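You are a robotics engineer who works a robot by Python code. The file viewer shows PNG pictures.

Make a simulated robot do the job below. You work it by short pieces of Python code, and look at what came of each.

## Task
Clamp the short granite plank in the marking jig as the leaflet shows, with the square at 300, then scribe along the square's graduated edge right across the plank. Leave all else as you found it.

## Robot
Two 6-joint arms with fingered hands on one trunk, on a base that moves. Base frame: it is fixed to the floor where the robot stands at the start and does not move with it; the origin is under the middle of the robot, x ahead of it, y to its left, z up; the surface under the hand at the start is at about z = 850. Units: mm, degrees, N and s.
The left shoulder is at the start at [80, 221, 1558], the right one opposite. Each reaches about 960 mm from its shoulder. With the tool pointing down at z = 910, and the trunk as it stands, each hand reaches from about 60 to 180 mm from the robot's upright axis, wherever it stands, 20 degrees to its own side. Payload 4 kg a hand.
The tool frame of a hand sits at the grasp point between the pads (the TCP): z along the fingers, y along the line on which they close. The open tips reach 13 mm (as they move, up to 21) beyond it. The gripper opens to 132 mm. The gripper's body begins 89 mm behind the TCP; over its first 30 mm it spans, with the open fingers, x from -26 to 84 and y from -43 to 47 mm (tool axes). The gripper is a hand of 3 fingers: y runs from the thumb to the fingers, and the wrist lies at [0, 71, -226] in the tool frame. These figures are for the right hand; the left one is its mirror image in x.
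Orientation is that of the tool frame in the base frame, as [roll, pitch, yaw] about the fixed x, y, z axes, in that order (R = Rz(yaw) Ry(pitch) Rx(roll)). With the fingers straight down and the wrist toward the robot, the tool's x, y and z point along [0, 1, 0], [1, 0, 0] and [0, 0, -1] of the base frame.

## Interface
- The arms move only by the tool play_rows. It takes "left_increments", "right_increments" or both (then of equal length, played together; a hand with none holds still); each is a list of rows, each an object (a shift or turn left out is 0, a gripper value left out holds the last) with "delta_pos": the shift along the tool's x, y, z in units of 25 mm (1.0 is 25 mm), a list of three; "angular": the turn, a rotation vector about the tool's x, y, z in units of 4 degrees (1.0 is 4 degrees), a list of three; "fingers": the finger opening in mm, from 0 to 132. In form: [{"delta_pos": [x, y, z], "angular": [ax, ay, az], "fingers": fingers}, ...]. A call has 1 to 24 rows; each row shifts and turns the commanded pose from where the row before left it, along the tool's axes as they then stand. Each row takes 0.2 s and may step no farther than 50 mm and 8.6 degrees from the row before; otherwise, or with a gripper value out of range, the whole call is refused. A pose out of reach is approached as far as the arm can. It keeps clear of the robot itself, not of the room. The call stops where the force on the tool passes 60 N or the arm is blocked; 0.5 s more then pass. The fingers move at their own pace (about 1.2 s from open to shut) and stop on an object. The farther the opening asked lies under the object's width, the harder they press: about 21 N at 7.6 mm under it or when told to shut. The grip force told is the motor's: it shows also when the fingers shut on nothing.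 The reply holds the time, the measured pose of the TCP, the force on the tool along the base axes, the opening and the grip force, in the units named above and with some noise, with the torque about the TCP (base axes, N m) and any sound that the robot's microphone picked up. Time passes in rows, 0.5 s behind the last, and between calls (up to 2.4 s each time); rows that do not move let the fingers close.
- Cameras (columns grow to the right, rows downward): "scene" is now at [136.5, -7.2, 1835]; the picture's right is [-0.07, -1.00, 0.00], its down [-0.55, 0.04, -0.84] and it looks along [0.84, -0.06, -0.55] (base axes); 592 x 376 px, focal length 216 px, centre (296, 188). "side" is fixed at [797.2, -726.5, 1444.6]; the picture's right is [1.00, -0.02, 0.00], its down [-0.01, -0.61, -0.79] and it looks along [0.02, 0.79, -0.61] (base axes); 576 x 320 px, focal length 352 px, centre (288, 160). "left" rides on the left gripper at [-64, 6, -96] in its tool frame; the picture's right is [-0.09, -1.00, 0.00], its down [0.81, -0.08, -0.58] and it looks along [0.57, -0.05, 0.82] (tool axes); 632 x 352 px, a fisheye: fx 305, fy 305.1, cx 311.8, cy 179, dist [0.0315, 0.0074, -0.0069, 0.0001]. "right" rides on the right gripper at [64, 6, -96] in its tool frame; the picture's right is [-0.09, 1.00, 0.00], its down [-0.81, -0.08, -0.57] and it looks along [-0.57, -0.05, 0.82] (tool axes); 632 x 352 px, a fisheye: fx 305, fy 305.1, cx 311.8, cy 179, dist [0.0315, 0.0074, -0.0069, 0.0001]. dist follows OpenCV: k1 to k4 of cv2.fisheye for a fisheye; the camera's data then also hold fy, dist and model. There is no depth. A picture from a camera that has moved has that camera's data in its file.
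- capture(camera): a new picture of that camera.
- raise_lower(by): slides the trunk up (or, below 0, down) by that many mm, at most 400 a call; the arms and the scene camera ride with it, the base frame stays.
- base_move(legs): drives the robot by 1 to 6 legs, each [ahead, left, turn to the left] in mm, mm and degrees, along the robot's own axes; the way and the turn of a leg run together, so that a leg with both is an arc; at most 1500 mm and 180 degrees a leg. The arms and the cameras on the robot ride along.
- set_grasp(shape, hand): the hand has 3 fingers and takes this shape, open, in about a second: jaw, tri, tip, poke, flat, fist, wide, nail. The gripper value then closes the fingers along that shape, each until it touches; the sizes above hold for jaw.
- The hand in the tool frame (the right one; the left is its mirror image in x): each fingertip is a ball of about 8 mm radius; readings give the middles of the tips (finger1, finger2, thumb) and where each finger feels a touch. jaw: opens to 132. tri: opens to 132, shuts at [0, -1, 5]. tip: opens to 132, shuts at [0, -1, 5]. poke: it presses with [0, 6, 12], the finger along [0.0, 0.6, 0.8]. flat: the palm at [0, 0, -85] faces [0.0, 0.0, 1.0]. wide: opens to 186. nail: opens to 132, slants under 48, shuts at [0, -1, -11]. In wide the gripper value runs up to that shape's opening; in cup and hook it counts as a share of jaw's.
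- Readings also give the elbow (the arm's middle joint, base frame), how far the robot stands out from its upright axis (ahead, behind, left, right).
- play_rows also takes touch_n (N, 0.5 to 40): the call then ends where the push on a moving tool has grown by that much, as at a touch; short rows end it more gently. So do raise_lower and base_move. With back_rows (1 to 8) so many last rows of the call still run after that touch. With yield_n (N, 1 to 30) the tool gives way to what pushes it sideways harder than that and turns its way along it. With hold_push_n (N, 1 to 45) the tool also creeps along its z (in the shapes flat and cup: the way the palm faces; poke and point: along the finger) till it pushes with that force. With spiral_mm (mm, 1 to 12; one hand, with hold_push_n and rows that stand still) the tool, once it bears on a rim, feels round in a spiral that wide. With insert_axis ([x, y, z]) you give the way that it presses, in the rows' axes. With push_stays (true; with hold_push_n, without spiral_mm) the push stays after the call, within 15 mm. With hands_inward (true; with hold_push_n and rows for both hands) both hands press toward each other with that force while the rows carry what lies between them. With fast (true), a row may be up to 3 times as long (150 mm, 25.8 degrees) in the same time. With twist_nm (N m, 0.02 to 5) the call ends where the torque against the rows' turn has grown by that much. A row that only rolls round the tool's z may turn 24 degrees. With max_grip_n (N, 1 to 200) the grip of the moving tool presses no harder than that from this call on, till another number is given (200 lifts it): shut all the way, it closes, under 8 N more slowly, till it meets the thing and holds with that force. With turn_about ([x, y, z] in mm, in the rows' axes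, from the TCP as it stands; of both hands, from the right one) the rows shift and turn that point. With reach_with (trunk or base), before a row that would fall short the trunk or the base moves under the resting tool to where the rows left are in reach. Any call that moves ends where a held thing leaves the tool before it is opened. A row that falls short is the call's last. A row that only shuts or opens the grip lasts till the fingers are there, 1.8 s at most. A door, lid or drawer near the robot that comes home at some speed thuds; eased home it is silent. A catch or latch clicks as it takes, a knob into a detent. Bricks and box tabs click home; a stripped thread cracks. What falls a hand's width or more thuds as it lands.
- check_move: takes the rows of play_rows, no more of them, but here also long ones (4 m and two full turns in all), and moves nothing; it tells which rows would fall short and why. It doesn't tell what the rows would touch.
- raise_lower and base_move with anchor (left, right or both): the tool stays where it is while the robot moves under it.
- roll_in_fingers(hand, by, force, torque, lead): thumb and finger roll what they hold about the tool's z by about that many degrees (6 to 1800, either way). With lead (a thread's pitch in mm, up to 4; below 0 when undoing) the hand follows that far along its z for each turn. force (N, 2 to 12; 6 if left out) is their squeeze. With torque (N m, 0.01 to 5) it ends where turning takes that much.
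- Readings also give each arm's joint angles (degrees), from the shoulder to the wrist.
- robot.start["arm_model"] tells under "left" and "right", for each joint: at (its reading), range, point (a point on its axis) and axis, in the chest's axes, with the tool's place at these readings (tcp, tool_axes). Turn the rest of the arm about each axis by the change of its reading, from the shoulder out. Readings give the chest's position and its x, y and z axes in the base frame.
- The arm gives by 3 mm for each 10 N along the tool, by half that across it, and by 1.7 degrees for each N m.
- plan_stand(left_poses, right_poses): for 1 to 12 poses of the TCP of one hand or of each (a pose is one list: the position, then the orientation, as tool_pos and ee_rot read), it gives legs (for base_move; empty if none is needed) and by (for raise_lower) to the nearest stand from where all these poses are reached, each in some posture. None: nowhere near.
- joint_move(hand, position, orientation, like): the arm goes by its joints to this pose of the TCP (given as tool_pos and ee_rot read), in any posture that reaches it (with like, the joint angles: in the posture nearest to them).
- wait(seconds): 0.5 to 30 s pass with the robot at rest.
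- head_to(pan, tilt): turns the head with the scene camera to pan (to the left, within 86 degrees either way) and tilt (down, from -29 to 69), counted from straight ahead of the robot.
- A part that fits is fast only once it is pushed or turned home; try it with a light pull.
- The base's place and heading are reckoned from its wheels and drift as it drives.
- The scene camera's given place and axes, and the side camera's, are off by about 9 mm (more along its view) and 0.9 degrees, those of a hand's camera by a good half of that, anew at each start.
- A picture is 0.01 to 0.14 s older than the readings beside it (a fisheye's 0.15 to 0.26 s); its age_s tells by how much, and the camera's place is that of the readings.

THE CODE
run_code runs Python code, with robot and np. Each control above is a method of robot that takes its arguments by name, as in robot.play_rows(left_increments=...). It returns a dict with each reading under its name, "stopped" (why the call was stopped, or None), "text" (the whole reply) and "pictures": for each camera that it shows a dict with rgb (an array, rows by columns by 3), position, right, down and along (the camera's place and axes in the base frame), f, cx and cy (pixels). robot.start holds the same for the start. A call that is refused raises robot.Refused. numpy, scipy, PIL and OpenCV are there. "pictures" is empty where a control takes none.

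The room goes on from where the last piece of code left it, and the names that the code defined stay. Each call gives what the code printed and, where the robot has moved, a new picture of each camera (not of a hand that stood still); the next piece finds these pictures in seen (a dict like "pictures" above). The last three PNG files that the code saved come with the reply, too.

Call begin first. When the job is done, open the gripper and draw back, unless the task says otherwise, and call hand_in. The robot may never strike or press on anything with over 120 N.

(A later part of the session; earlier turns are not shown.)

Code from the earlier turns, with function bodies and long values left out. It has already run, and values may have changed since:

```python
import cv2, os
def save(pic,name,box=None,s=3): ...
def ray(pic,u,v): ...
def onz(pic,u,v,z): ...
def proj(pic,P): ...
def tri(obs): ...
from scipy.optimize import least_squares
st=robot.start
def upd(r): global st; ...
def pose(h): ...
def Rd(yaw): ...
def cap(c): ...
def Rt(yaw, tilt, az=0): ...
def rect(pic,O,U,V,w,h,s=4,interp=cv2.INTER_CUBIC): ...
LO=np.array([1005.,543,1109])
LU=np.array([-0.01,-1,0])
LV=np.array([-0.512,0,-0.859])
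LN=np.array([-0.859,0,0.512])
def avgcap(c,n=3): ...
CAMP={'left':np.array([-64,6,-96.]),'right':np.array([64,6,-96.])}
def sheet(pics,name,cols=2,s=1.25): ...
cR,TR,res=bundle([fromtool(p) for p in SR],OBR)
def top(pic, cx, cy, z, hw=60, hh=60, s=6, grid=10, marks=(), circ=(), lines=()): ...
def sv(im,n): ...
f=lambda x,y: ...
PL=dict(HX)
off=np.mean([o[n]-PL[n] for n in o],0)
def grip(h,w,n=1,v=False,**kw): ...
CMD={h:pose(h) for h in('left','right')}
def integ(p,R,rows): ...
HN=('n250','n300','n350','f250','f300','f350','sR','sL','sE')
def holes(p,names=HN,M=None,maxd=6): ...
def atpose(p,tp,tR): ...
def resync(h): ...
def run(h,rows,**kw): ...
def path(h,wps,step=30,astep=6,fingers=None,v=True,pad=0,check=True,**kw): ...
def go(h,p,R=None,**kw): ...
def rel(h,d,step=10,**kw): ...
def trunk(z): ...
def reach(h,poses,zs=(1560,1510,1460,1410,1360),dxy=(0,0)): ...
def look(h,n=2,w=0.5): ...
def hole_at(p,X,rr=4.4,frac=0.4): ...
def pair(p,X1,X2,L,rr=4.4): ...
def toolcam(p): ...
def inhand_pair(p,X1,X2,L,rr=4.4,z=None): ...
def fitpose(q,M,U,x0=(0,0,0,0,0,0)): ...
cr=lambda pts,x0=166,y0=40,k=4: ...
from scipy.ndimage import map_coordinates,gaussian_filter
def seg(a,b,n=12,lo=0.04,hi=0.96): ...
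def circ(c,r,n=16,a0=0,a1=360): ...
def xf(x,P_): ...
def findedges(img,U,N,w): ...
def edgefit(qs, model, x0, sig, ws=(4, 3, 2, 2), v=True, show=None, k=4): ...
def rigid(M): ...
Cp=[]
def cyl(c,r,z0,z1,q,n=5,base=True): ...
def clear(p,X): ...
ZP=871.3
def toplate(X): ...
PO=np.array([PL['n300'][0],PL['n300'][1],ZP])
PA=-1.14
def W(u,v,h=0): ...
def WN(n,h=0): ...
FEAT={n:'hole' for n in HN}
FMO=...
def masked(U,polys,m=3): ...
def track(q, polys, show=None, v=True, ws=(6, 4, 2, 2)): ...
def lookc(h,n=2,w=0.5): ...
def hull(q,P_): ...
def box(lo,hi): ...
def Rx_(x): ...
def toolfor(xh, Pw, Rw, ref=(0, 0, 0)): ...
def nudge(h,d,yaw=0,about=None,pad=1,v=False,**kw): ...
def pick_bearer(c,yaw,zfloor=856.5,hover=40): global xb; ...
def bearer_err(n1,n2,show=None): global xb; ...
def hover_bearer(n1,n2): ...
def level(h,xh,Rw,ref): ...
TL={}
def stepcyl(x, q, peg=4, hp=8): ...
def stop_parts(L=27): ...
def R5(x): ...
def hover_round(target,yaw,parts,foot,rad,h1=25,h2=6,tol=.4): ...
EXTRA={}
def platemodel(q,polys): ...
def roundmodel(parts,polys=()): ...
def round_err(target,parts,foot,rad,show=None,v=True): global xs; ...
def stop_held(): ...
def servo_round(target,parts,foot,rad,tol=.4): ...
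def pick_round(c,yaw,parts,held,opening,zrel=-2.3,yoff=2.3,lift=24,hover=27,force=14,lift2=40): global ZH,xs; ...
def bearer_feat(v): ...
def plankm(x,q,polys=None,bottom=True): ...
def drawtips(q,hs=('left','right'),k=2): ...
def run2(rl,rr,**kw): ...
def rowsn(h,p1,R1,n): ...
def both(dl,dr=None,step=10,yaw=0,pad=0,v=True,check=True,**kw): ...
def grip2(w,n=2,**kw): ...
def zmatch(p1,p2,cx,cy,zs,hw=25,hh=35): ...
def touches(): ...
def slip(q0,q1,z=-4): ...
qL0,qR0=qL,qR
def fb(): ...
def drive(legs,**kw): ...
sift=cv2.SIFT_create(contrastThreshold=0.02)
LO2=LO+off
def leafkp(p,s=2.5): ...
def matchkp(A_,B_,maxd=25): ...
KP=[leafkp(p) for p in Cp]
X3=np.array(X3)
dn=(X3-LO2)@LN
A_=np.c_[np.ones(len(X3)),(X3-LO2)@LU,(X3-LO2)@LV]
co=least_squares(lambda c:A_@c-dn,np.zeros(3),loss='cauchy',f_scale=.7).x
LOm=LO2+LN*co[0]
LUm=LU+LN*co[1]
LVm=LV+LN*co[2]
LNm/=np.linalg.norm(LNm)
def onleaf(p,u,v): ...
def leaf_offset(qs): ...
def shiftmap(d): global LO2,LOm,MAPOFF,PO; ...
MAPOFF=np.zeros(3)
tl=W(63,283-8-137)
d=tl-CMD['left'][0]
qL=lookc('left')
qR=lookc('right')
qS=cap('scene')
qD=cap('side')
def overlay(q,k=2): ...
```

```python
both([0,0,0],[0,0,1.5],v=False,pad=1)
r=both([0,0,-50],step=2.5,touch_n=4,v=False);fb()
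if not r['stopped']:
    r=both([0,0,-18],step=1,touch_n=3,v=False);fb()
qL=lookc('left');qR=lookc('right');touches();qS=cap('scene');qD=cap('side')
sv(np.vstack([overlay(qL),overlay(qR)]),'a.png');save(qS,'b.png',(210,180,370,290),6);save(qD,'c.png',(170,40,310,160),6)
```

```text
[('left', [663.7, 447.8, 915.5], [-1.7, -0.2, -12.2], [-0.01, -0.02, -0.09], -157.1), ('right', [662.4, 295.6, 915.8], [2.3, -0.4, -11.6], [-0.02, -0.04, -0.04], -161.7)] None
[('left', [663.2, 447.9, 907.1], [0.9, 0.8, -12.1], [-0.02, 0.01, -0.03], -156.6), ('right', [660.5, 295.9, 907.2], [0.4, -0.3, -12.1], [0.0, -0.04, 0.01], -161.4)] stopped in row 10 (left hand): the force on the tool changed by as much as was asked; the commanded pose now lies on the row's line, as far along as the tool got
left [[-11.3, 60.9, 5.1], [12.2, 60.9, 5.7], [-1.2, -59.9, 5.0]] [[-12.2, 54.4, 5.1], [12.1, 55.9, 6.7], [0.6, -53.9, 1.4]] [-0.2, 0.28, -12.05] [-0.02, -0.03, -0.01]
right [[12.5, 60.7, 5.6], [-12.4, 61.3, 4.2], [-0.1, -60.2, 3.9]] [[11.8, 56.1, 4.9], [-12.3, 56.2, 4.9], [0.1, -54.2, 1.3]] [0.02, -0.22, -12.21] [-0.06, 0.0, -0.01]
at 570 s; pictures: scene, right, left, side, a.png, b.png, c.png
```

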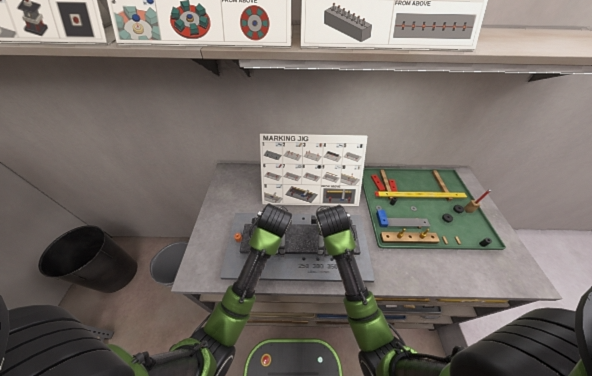

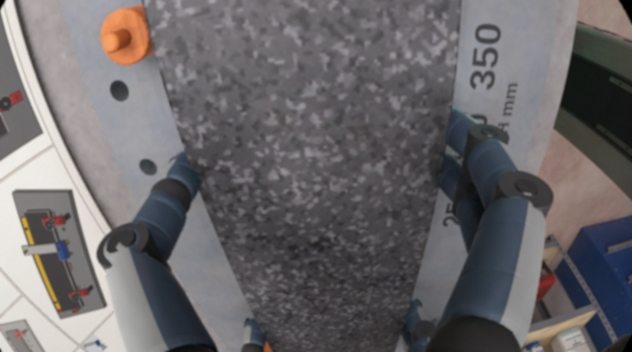

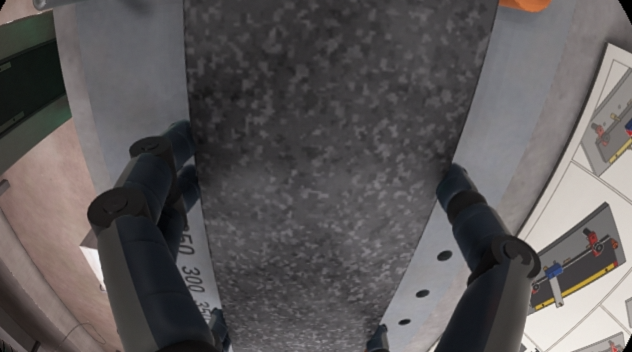

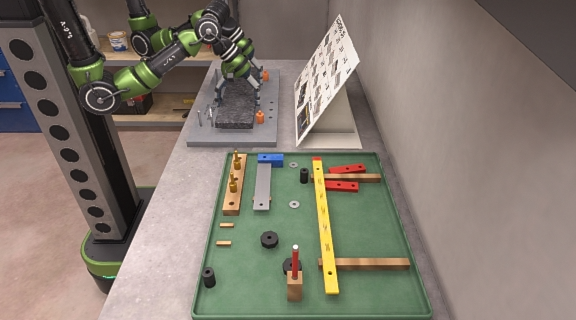

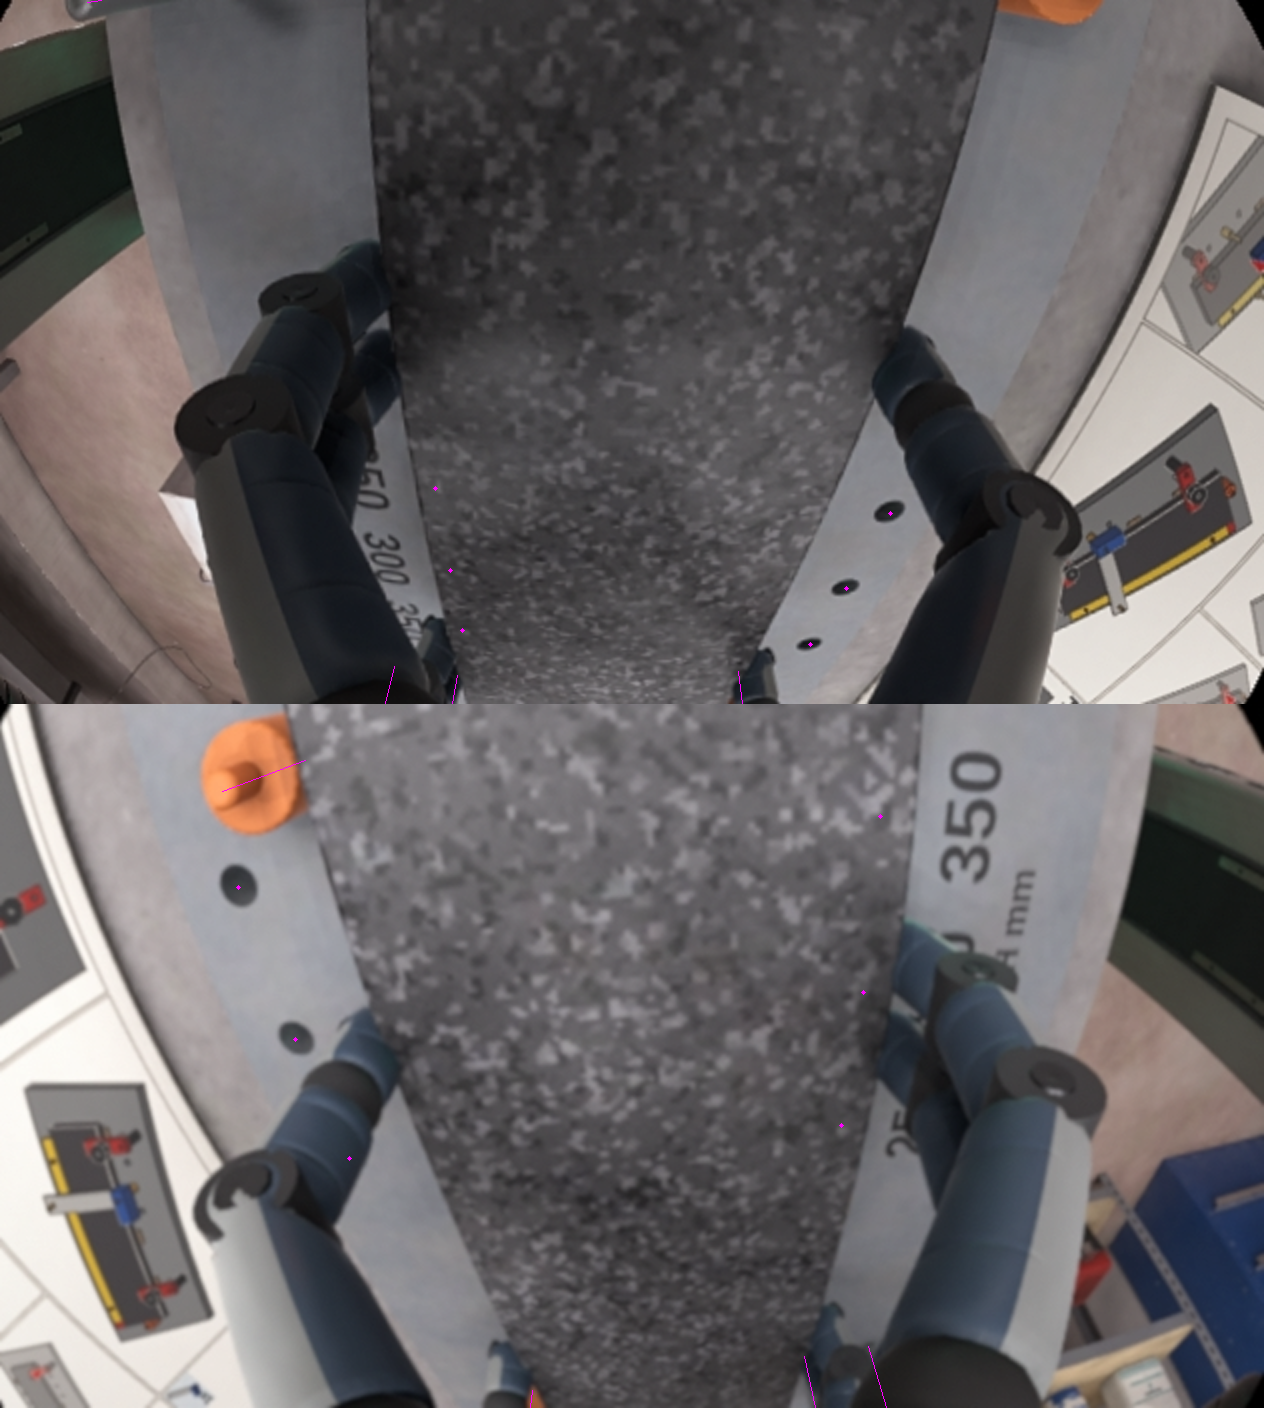

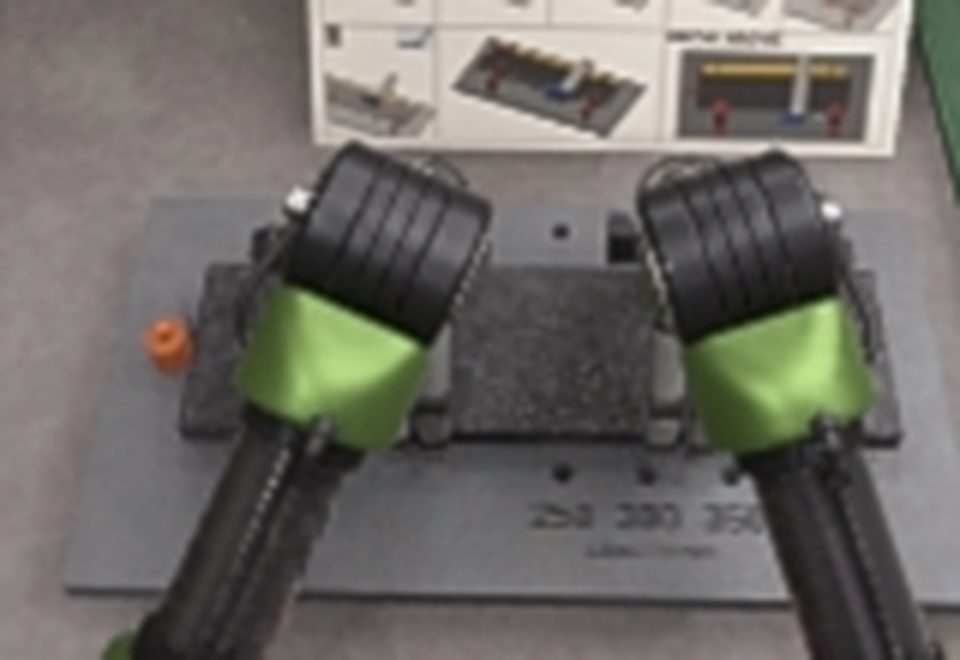

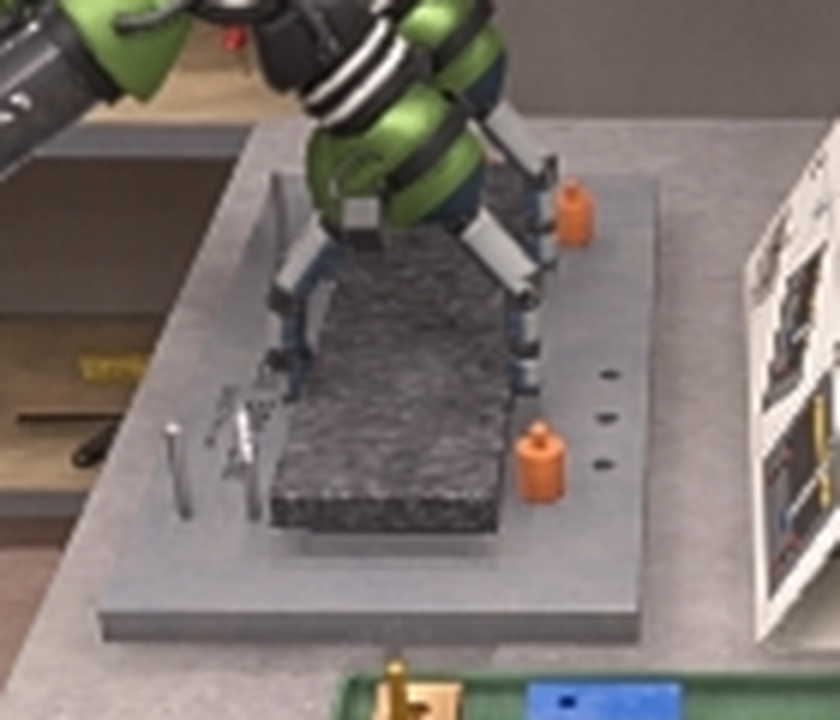

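```python
def fm():print('L',st['left_tool_pos'],st.get('left_mean force'),'R',st['right_tool_pos'],st.get('right_mean force'),st['stopped'])
for i in range(8):
    both([0,0,-1.5],step=1,pad=3,v=False,check=False);fm()
    if st['left_mean force'][2]+st['right_mean force'][2]>-20:break
```

```text
L [663.0, 446.9, 907.7] [-0.22, 1.58, -11.87] R [661.6, 296.3, 905.5] [0.13, -1.74, -11.96] None
L [662.8, 447.0, 907.6] [1.25, 2.23, -10.06] R [661.4, 296.4, 905.3] [0.81, -2.98, -8.11] None
at 572 s; pictures: scene, side
```

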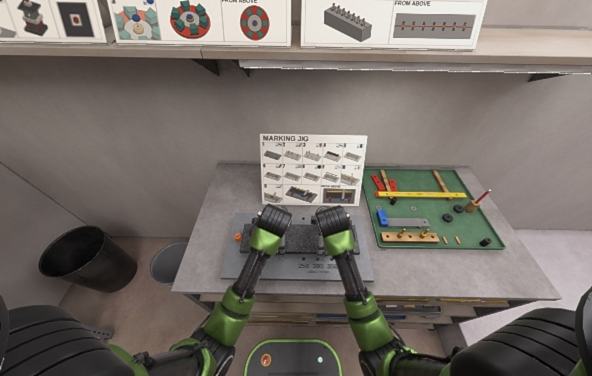

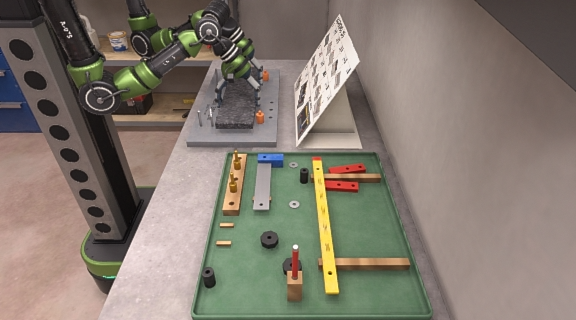

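```python
qL=lookc('left');qR=lookc('right');print(CMD['left'][0],CMD['right'][0])
qL=atpose(qL,*pose('left'));qR=atpose(qR,*pose('right'))
for q in(qL,qR):
    ob=holes(q,('f250','f300','f350'));print([(o[0],onz(q,o[1],o[2],ZP)-WN(o[0])) for o in ob])
for n in('f300','f350'):
    print(n,tri([(q,*hole_at(q,WN(n),6.2,.5)[:2]) for q in(qL,qR)]),WN(n))
zmatch(qL,qR,662,372,np.arange(906,915,1.))
save(avgcap('side',4),'c.png',(200,100,280,145),14)
```

```text
[662.47 448.55 904.1 ] [660.88 297.26 904.2 ]
[('f250', array([-0.75, -1.8 ,  0.  ])), ('f300', array([-0.76, -2.73,  0.  ])), ('f350', array([-0.58, -3.79,  0.  ]))]
[('f300', array([-0.17, -1.1 ,  0.  ])), ('f350', array([ 0.16, -1.06,  0.  ]))]
f300 (array([764.04, 306.84, 872.12]), [array([0.2, 0.1]), array([ 0.3, -0.2])]) [765.11 308.49 871.3 ]
f350 (array([762.79, 257.07, 872.75]), [array([0.3, 0.2]), array([ 0.5, -0.2])]) [764.11 258.5  871.3 ]
[(906.0, 0.95, 2.0, 5.0), (907.0, 0.95, 2.0, 2.3), (908.0, 0.95, 2.0, -0.7), (909.0, 0.94, 2.0, -3.3), (910.0, 0.94, 2.0, -6.3), (911.0, 0.78, 2.0, -8.0), (912.0, 0.16, -0.7, -2.0), (913.0, 0.14, 0.0, -5.0), (914.0, 0.17, 7.0, 6.7)]
at 573 s; pictures: scene, side, c.png
```

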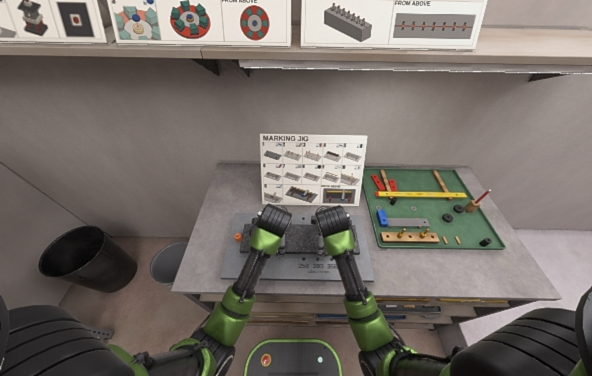

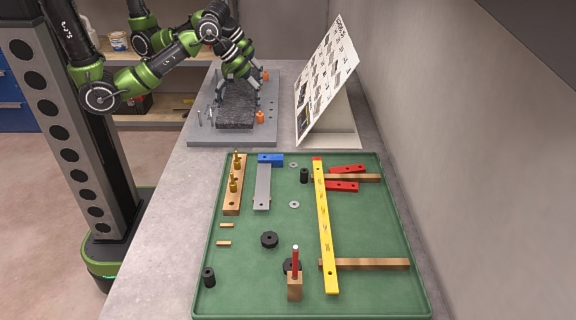

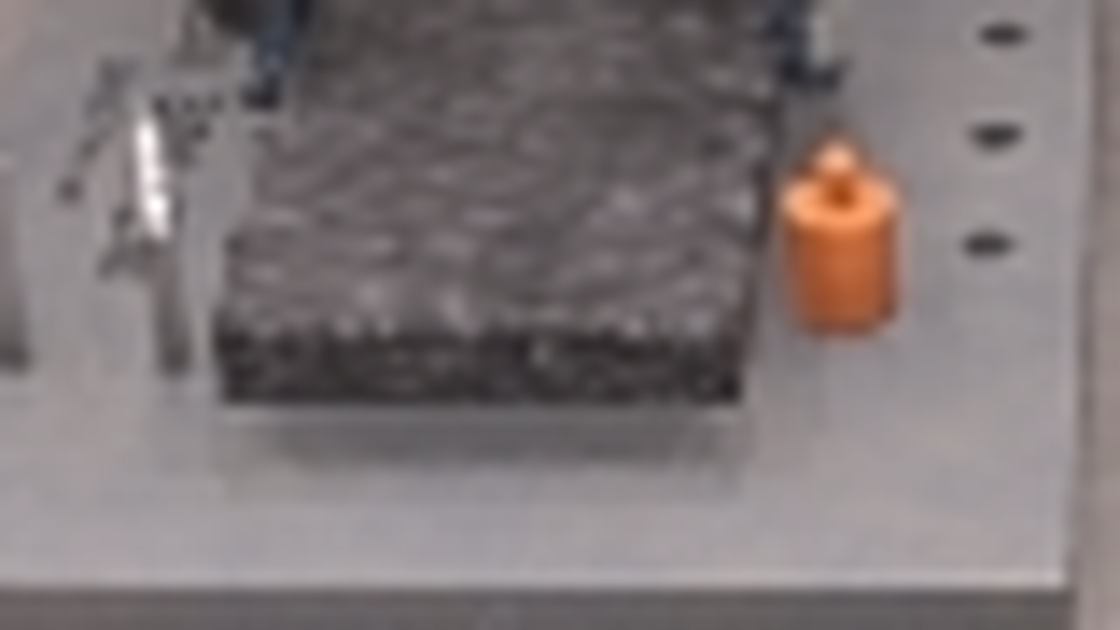

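```python
UH=W(1,0)-W(0,0);VH=W(0,1)-W(0,0)
def Fsum():return np.array(st['left_mean force'])+np.array(st['right_mean force'])
both(UH*4+VH*3+[0,0,.7],step=1.5,pad=3,v=False,check=False);fm()
for i in range(12):
    both(UH*1,step=1,pad=3,v=False,check=False);print('u',i,end=' ');fm()
    if Fsum()[0]<-7:break
```

```text
L [668.0, 449.7, 906.5] [-1.94, 1.14, -9.6] R [665.6, 299.7, 905.4] [0.63, -2.32, -9.65] None
u 0 L [668.1, 449.9, 906.6] [-1.81, -1.95, -10.17] R [665.9, 299.6, 905.2] [-1.14, 0.35, -7.24] None
u 1 L [668.9, 450.9, 908.5] [-1.42, -1.74, -10.04] R [667.7, 300.3, 905.5] [-1.46, 1.44, -6.9] None
u 2 L [669.0, 450.1, 907.4] [-1.74, -0.82, -11.55] R [668.4, 298.6, 905.6] [-1.15, 0.7, -6.5] None
u 3 L [670.9, 450.0, 906.3] [-2.49, -0.43, -10.03] R [669.2, 299.6, 904.2] [-1.71, 0.27, -7.08] None
u 4 L [671.9, 449.9, 906.4] [-2.76, 0.55, -10.17] R [670.7, 300.8, 906.2] [-3.12, -1.12, -9.39] None
u 5 L [672.2, 449.9, 906.4] [-4.09, -0.03, -10.07] R [670.9, 300.6, 906.2] [-3.23, -0.24, -9.37] None
at 581 s; pictures: scene, right, left, side
```

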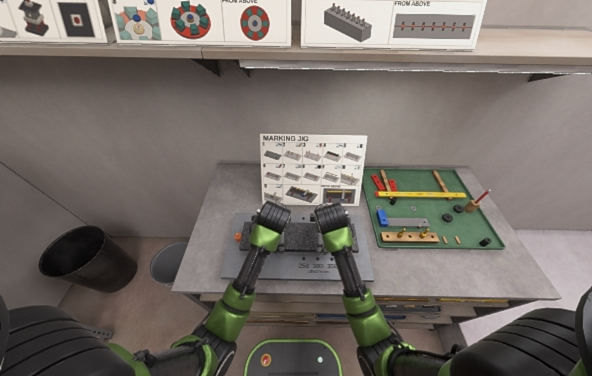

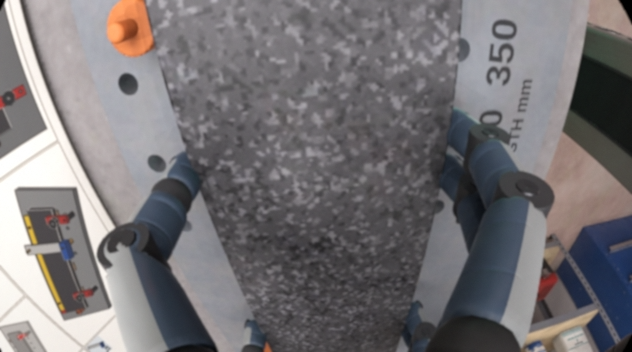

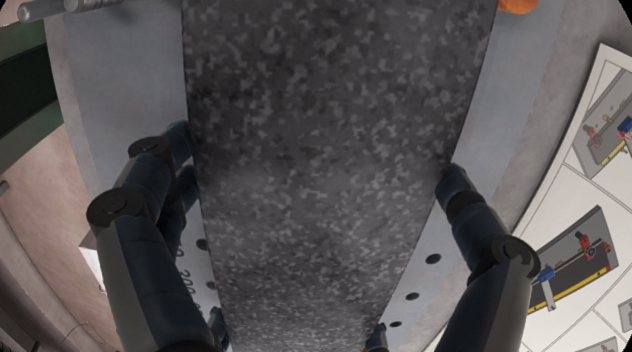

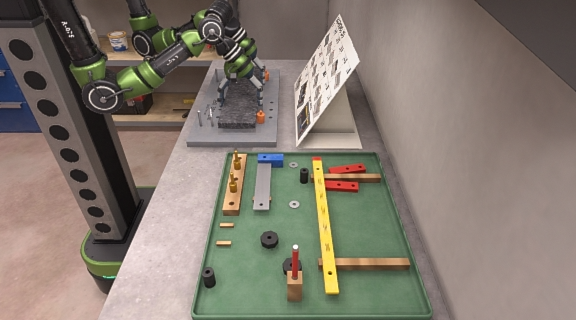

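```python
for i in range(14):
    both(VH*1,step=1,pad=3,v=False,check=False);print('v',i,end=' ');fm()
    if Fsum()[1]<-13:break
save(avgcap('scene',4),'b.png',(210,200,370,290),7)
```

```text
v 0 L [672.1, 450.1, 906.4] [-2.74, -0.65, -10.37] R [671.2, 300.8, 906.1] [-3.98, -1.15, -8.8] None
v 1 L [670.3, 451.0, 907.8] [-4.39, -3.22, -10.5] R [671.2, 301.1, 906.1] [-3.32, -0.04, -9.23] None
v 2 L [671.5, 453.2, 906.8] [-4.75, -1.49, -10.18] R [669.9, 300.4, 905.5] [-4.07, -3.58, -6.91] None
v 3 L [671.6, 452.7, 906.4] [-4.84, -1.03, -8.27] R [670.7, 302.0, 903.9] [-3.58, -3.69, -8.95] None
v 4 L [671.8, 453.5, 908.7] [-4.8, -2.39, -10.08] R [670.6, 303.0, 905.8] [-4.05, -2.36, -9.06] None
v 5 L [671.8, 453.9, 908.7] [-4.78, -1.64, -8.0] R [670.6, 303.7, 906.2] [-3.53, -3.4, -8.91] None
v 6 L [671.1, 455.7, 907.2] [-5.39, -2.42, -8.04] R [669.5, 305.0, 905.3] [-3.63, -2.94, -9.11] None
v 7 L [673.5, 456.2, 907.1] [-4.91, -2.84, -10.13] R [669.3, 305.6, 906.2] [-3.91, -4.16, -7.11] None
v 8 L [673.8, 456.2, 907.0] [-6.45, -2.92, -8.37] R [669.3, 305.6, 906.2] [-3.63, -4.02, -7.21] None
v 9 L [673.7, 456.2, 907.0] [-5.27, -1.87, -8.09] R [669.3, 305.8, 906.2] [-4.05, -6.48, -6.27] None
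v 10 L [673.7, 456.5, 907.1] [-4.63, -3.99, -8.58] R [669.5, 305.9, 906.2] [-6.05, -7.02, -6.02] None
v 11 L [672.9, 456.7, 906.7] [-4.55, -6.4, -11.29] R [670.8, 305.9, 906.5] [-6.01, -8.75, -5.35] None
at 592 s; pictures: scene, right, left, side, b.png
```

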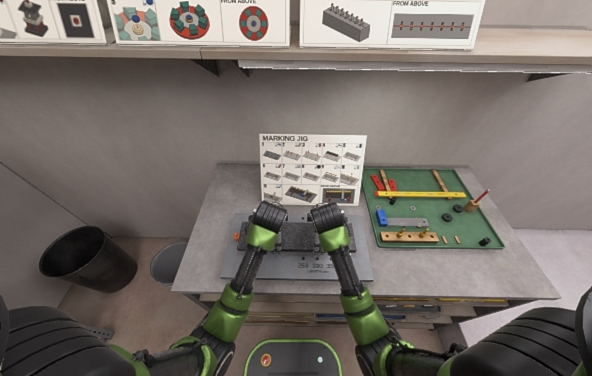

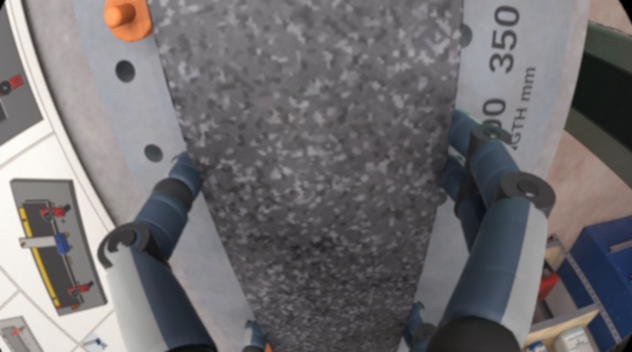

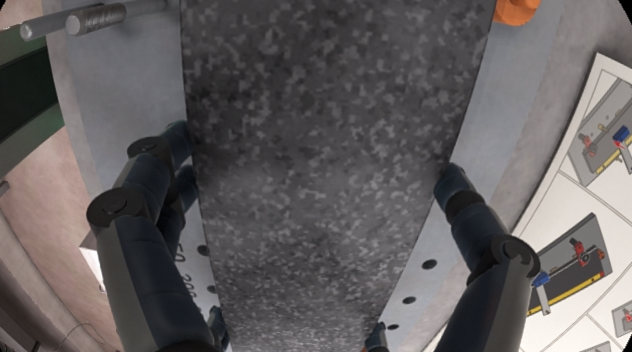

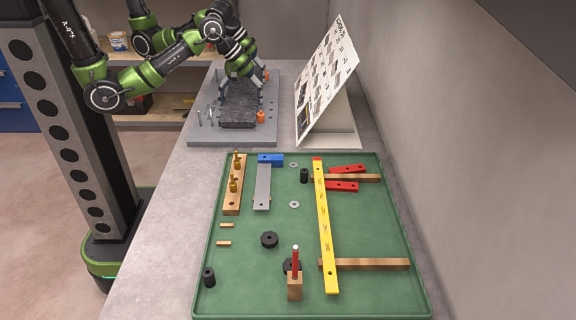

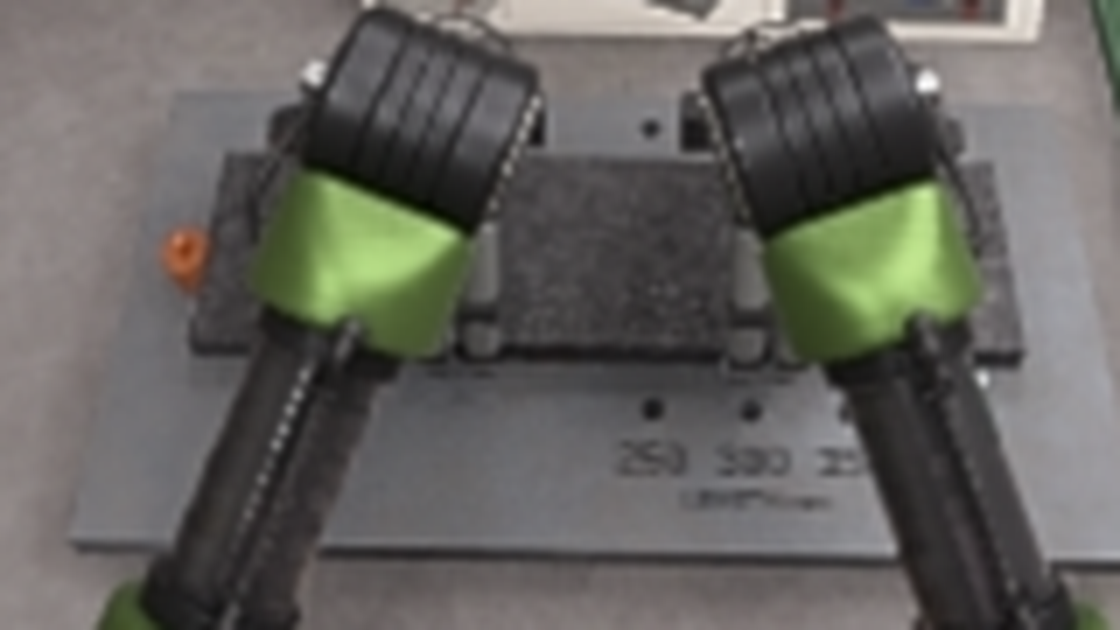

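```python
for i in range(8):
    if Fsum()[2]>-2.5:break
    both([0,0,-1],step=1,pad=3,v=False,check=False);fm()
for i in range(8):
    F=Fsum()
    if F[0]>-5 and F[1]>-5:break
    both([-.6*(F[0]<-5),-.6*(F[1]<-5),0],step=1,pad=3,v=False,check=False);fm()
grip2(128,3)
both([0,0,80],step=10,v=False);fb()
```

```text
L [673.0, 456.8, 906.6] [-4.91, -7.78, -9.37] R [670.7, 306.0, 906.5] [-4.62, -9.36, -5.8] None
L [672.9, 456.8, 906.4] [-4.66, -7.77, -7.38] R [670.6, 306.0, 906.4] [-4.47, -9.78, -4.2] None
L [673.0, 456.9, 906.3] [-4.88, -8.66, -5.25] R [670.7, 306.0, 906.2] [-4.25, -9.26, -1.54] None
L [673.0, 456.9, 906.2] [-4.6, -9.74, -3.02] R [670.7, 305.9, 906.1] [-4.26, -7.58, 0.42] None
L [672.4, 457.4, 905.4] [-4.88, -9.63, -1.07] R [670.7, 305.9, 906.0] [-4.62, -6.76, 2.36] None
L [672.3, 457.4, 905.5] [-3.45, -9.61, -1.16] R [670.6, 305.9, 906.0] [-3.6, -7.02, 2.48] None
L [672.2, 457.3, 905.5] [-2.86, -7.31, -0.97] R [670.5, 305.9, 906.0] [-3.2, -7.38, 2.59] None
L [671.2, 456.9, 907.3] [-1.13, -5.48, -2.64] R [670.3, 306.4, 904.3] [-2.82, -5.76, 2.5] None
L [671.3, 456.9, 907.2] [-1.98, -5.34, -1.67] R [670.3, 306.3, 904.4] [-1.98, -3.13, 1.78] None
L [671.4, 456.7, 907.1] [-2.6, -3.26, -0.43] R [670.4, 306.3, 904.4] [-2.16, -3.66, 1.66] None
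L [671.4, 456.8, 907.1] [-2.47, -3.32, -0.29] R [670.4, 306.1, 904.5] [-2.29, -1.57, 1.14] None
left: t=605.2 pos=[670.7, 456.2, 909.5] rot=[179.7, -0.1, -90.5] F=[0.1, -0.1, -1.2] T=[0.01, 0.0, -0.02] w=128.0 gf=0.1 q=[-25.6, 2.7, 0.0, 116.2, -15.8, -82.0, -158.2] stop=None
right: t=605.2 pos=[669.9, 305.7, 905.2] rot=[179.7, 0.1, -90.8] F=[1.0, 0.3, 0.0] T=[-0.03, 0.01, -0.02] w=127.6 gf=0.1 q=[-21.2, 0.8, 0.0, 118.0, -14.1, -81.5, -160.6] stop=None
[('left', [672.1, 458.6, 981.6], [-0.1, -1.1, 0.2], [0.01, 0.0, -0.01], -161.7), ('right', [671.5, 308.9, 979.0], [-0.9, 0.6, -0.2], [-0.01, 0.03, -0.04], -163.4)] None
at 608 s; pictures: scene, right, left, side
```

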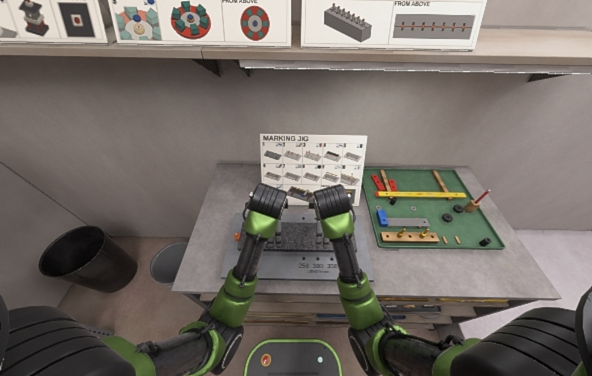

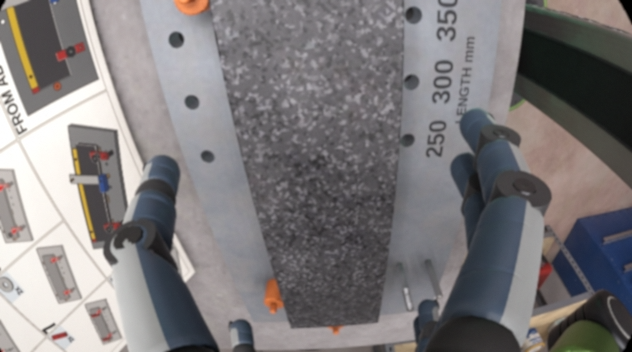

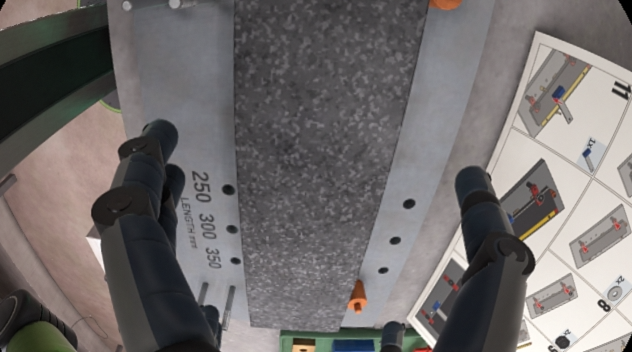

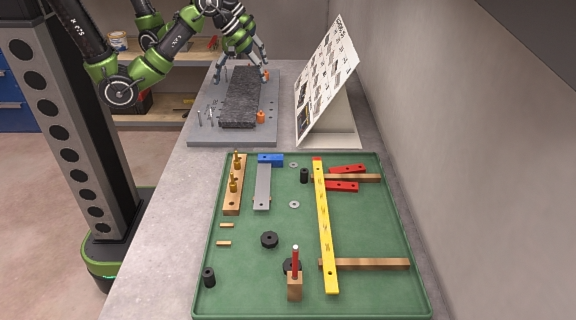

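```python
path('right',[([660,250,1030],Rd(250)),([600,0,1050],Rd(220)),([515,-100,1060],Rd(205))])
grip('left',132)
for k in('bL','bM','bR','sE'):EXTRA.pop(k,None)
def plankpoly(q,extra=()):
    return [hull(q,np.array([W(u,v,h) for u in(15,127) for v in np.linspace(-148,284,25) for h in(15,36)]))]
GV=[]
for p,R in [(W(132,-45,105),Rd(-72)),(W(130,260,105),Rd(-70)),(W(40,288,105),Rd(0))]:
    if len(GV)<2: p=W(126,[-45,262][len(GV)],105)-R@np.array([-64,6,0])*[1,0,0]
    go('left',p,R,v=False);GV.append(lookc('left'))
sheet(GV,'a.png',2,1.25)
sheet([top(GV[0],*W(126,-78)[:2],900,25,25,10,0),top(GV[1],*W(126,233)[:2],900,25,25,10,0),top(GV[2],*W(70,283)[:2],900,25,25,10,0)],'b.png',3,1)
```

```text
right: t=612.7 pos=[516.1, -99.4, 1059.8] rot=[-179.7, 0.4, -154.8] F=[-0.5, -0.6, -0.1] T=[0.0, -0.04, -0.03] w=127.6 gf=0.2 q=[43.9, 9.1, 0.0, 140.2, -14.1, -110.1, -168.4] stop=None
[642.46 598.99 976.3 ] err 84.6 [ -13.83   10.5     0.    120.14  -52.35 -115.   -110.89]
Traceback (most recent call last):
  File "code83", line 10, in <module>
    go('left',p,R,v=False);GV.append(lookc('left'))
    ~~^^^^^^^^^^^^^^^^^^^^
  File "code33", line 30, in go
    def go(h,p,R=None,**kw): return path(h,[(p,R)],**kw)
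                                    ~~~~^^^^^^^^^^^^^^^^
  File "code33", line 21, in path
    if e>4: sim(h,wps);raise Exception('not in reach')
                       ^^^^^^^^^^^^^^^^^^^^^^^^^^^^^^^
Exception: not in reach
at 620 s; pictures: scene, right, left, side
```

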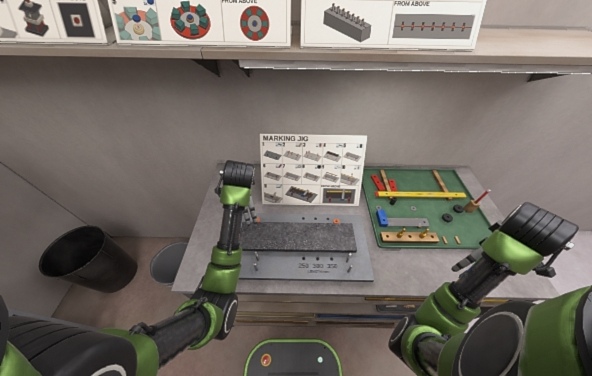

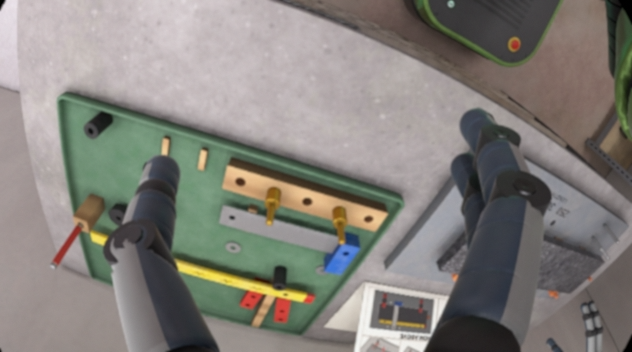

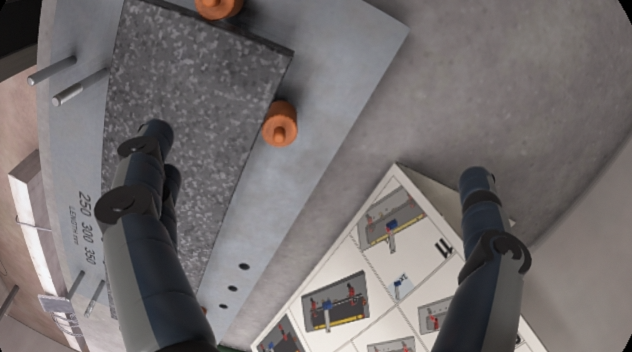

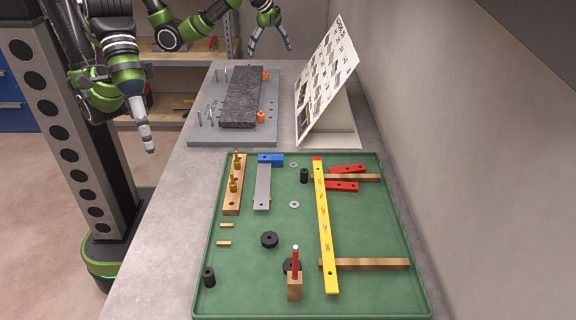

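```python
R=Rt(-35,5);c=W(-5,283,205);p=c-R@CAMP['left']
go('left',p,R);GV.append(lookc('left'))
def crop(q,X,r=30,k=8):
    u,v=proj(q,X);im=cv2.getRectSubPix(q['rgb'],(2*r,2*r),(float(u),float(v)));return cv2.resize(im,None,fx=k,fy=k,interpolation=cv2.INTER_CUBIC)
sv(np.hstack([crop(GV[0],W(126,-78,27)),crop(GV[1],W(126,233,27)),crop(GV[2],W(70,283,27))]),'a.png')
for q in GV:print(toplate(q['position']-MAPOFF*0),q['position'][2])
```

```text
left: t=621.4 pos=[661.2, 562.7, 987.2] rot=[-177.1, -4.3, -34.9] F=[-0.5, -0.2, 0.1] T=[0.03, 0.03, -0.02] w=131.9 gf=0.1 q=[-18.5, 6.0, 0.0, 126.5, -42.1, -108.0, -127.4] stop=None
[116.07  20.9 ] 1082.7608169285063
[116.03 325.09] 1082.5484443813427
[-17.13 282.39] 1085.8179992066782
at 622 s; pictures: scene, left, side, a.png
```

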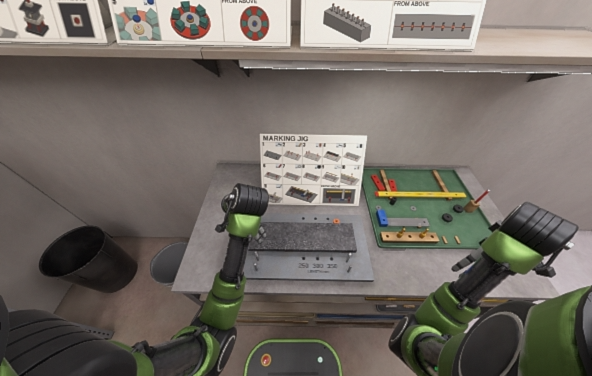

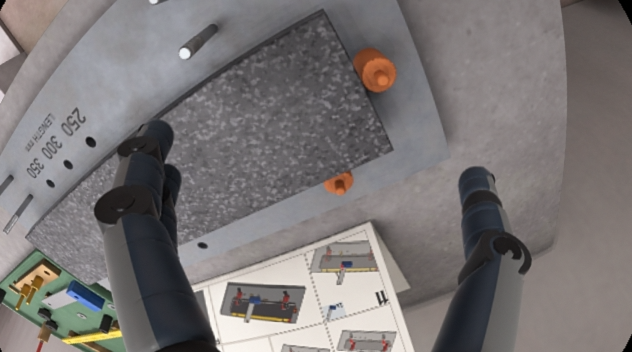

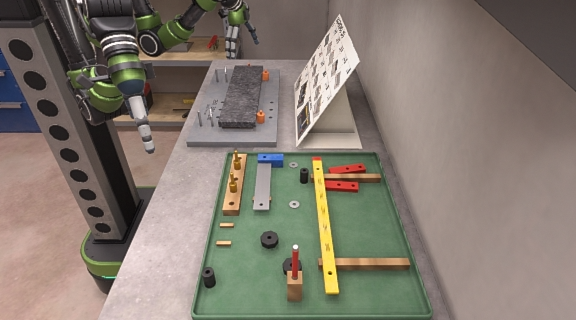

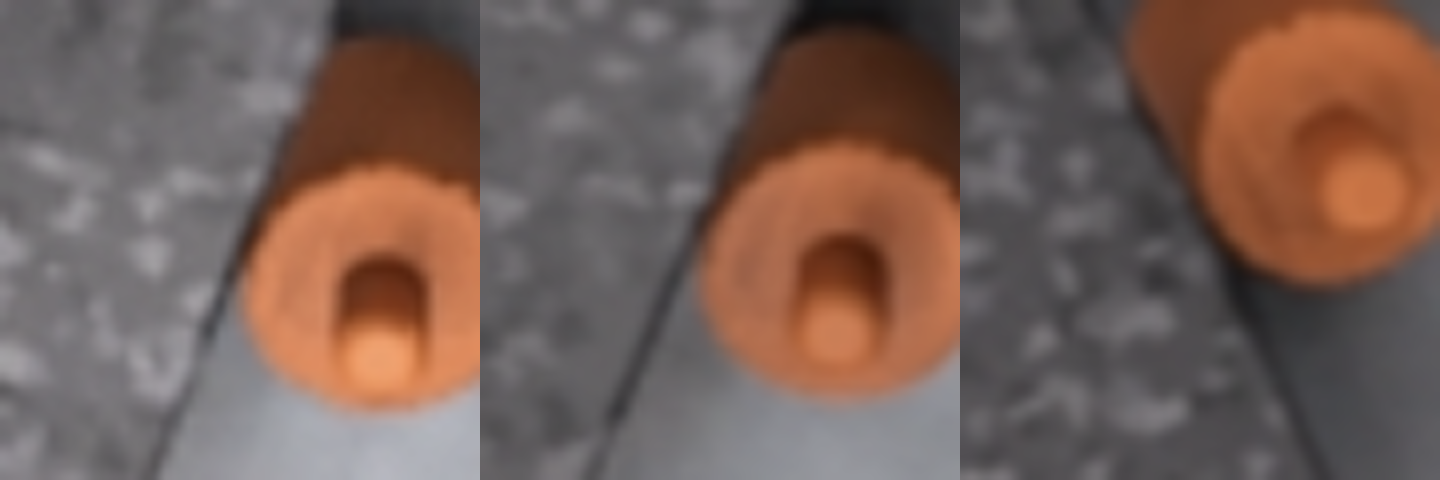

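```python
go('left',[660,560,1010],Rt(-30,5),v=False)
drive([[-12,-555,0]])
def relocate(q,polys,guess=(0,0)):
    # find the plate by its six numbered holes; update the map
    global PO,PA
    best=None
    g=gaussian_filter(q['rgb'].astype(np.float32).mean(2),1)
    ns=[n for n in HN[:6] if n in FEAT and not masked(proj(q,WN(n))[None],polys,10)[0] and 20<proj(q,WN(n))[0]<612 and 15<proj(q,WN(n))[1]<337]
    for dx in np.arange(-16,16.1,1):
        for dy in np.arange(-20,20.1,1):
            s=0
            for n in ns:
                c=WN(n)+[dx,dy,0];U=proj(q,np.vstack([circ(c,4,6)[:,:3],circ(c,8.5,6)[:,:3]]));v=map_coordinates(g,[U[:,1],U[:,0]],order=1,mode='nearest');s+=v[6:].mean()-v[:6].mean()
            if best is None or s>best[0]:best=(s,dx,dy)
    print(ns,best);shiftmap(best[1:])
    M,used=platemodel(q,polys);c=PO.copy();M=M.copy();M[:,:3]-=c
    x=edgefit(q,rigid(M),np.r_[c,0,0,0],[2,2,.7,.05,.05,.5],ws=(4,3,2),show='a.png',k=2);print(used)
    shiftmap(x[:2]-c[:2]);PA+=x[5]*.6;print(PO,PA)
trunk(1420)
go('left',[600,300,1000],Rt(-20,0))
q=lookc('left');relocate(q,FMO+plankpoly(q))
```

```text
base [166.5, -181.4, -1.3] None
trunk [167.0, -179.0, 1419.0] None
left: t=631.9 pos=[601.7, 300.2, 997.8] rot=[179.9, -0.2, -20.0] F=[-0.8, 0.4, -0.2] T=[-0.03, -0.05, 0.03] w=131.9 gf=0.0 q=[31.9, 6.5, 0.0, 120.0, -23.9, -93.2, -149.1] stop=None
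['n250', 'n300', 'n350'] (np.float32(250.41504), np.float64(-2.0), np.float64(-7.0))
fit [594.64 304.53 872.05   0.05   0.02   0.14] n 105 med 0.18 sd [0.05 0.05 0.15 0.06 0.05 0.02]
['n250', 'n300', 'n350', 'postR', 'studL', 'studR']
[594.64 304.53 871.3 ] -1.0554026262393956
at 632 s; pictures: scene, right, left, side, a.png
```

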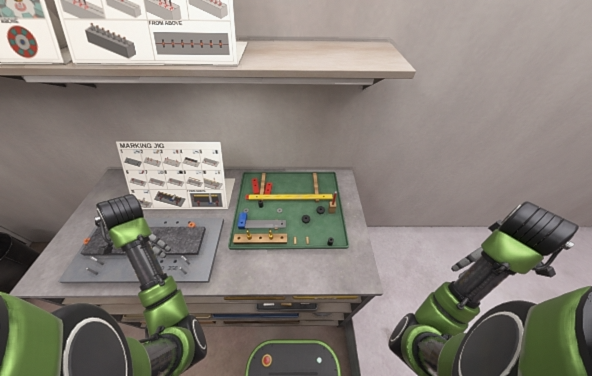

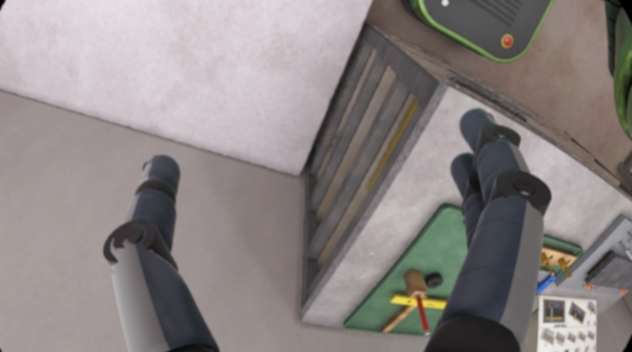

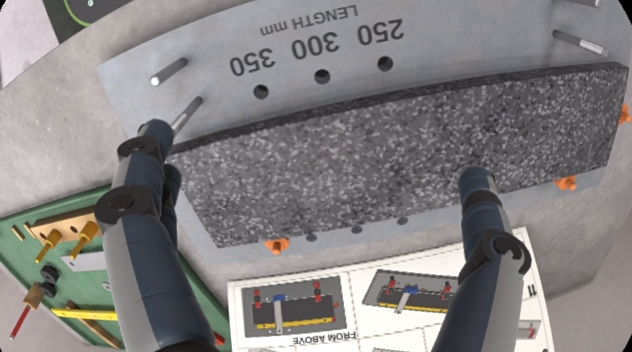

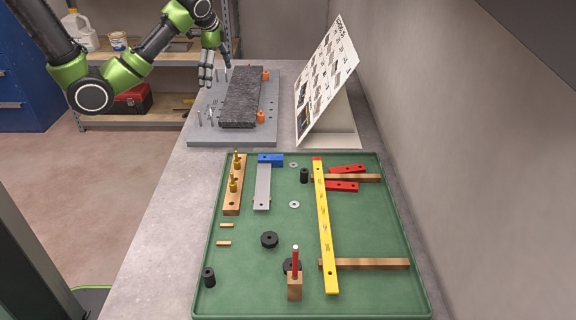

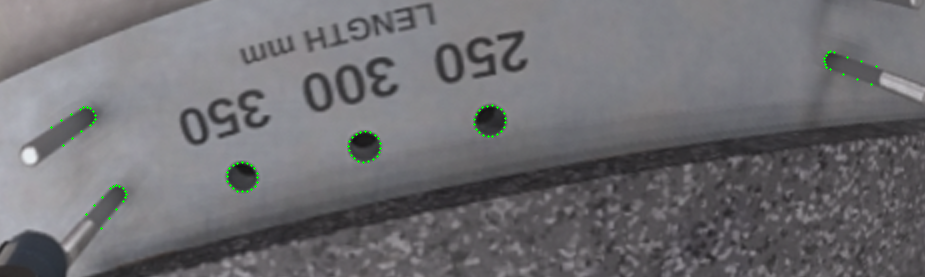

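```python
path('left',[([680,100,1000],Rd(-25)),([820,-40,975],Rd(-10))],v=False);A=lookc('left')
go('left',[900,-45,975],Rd(-20),v=False);B=lookc('left')
go('left',[900,-70,975],Rd(-80),v=False);Cc=lookc('left')
sheet([A,B,Cc],'a.png',2,1.25);sv(top(B,950,-40,869,70,90,6),'b.png')
```

```text
at 642 s; pictures: scene, left, side, a.png, b.png
```

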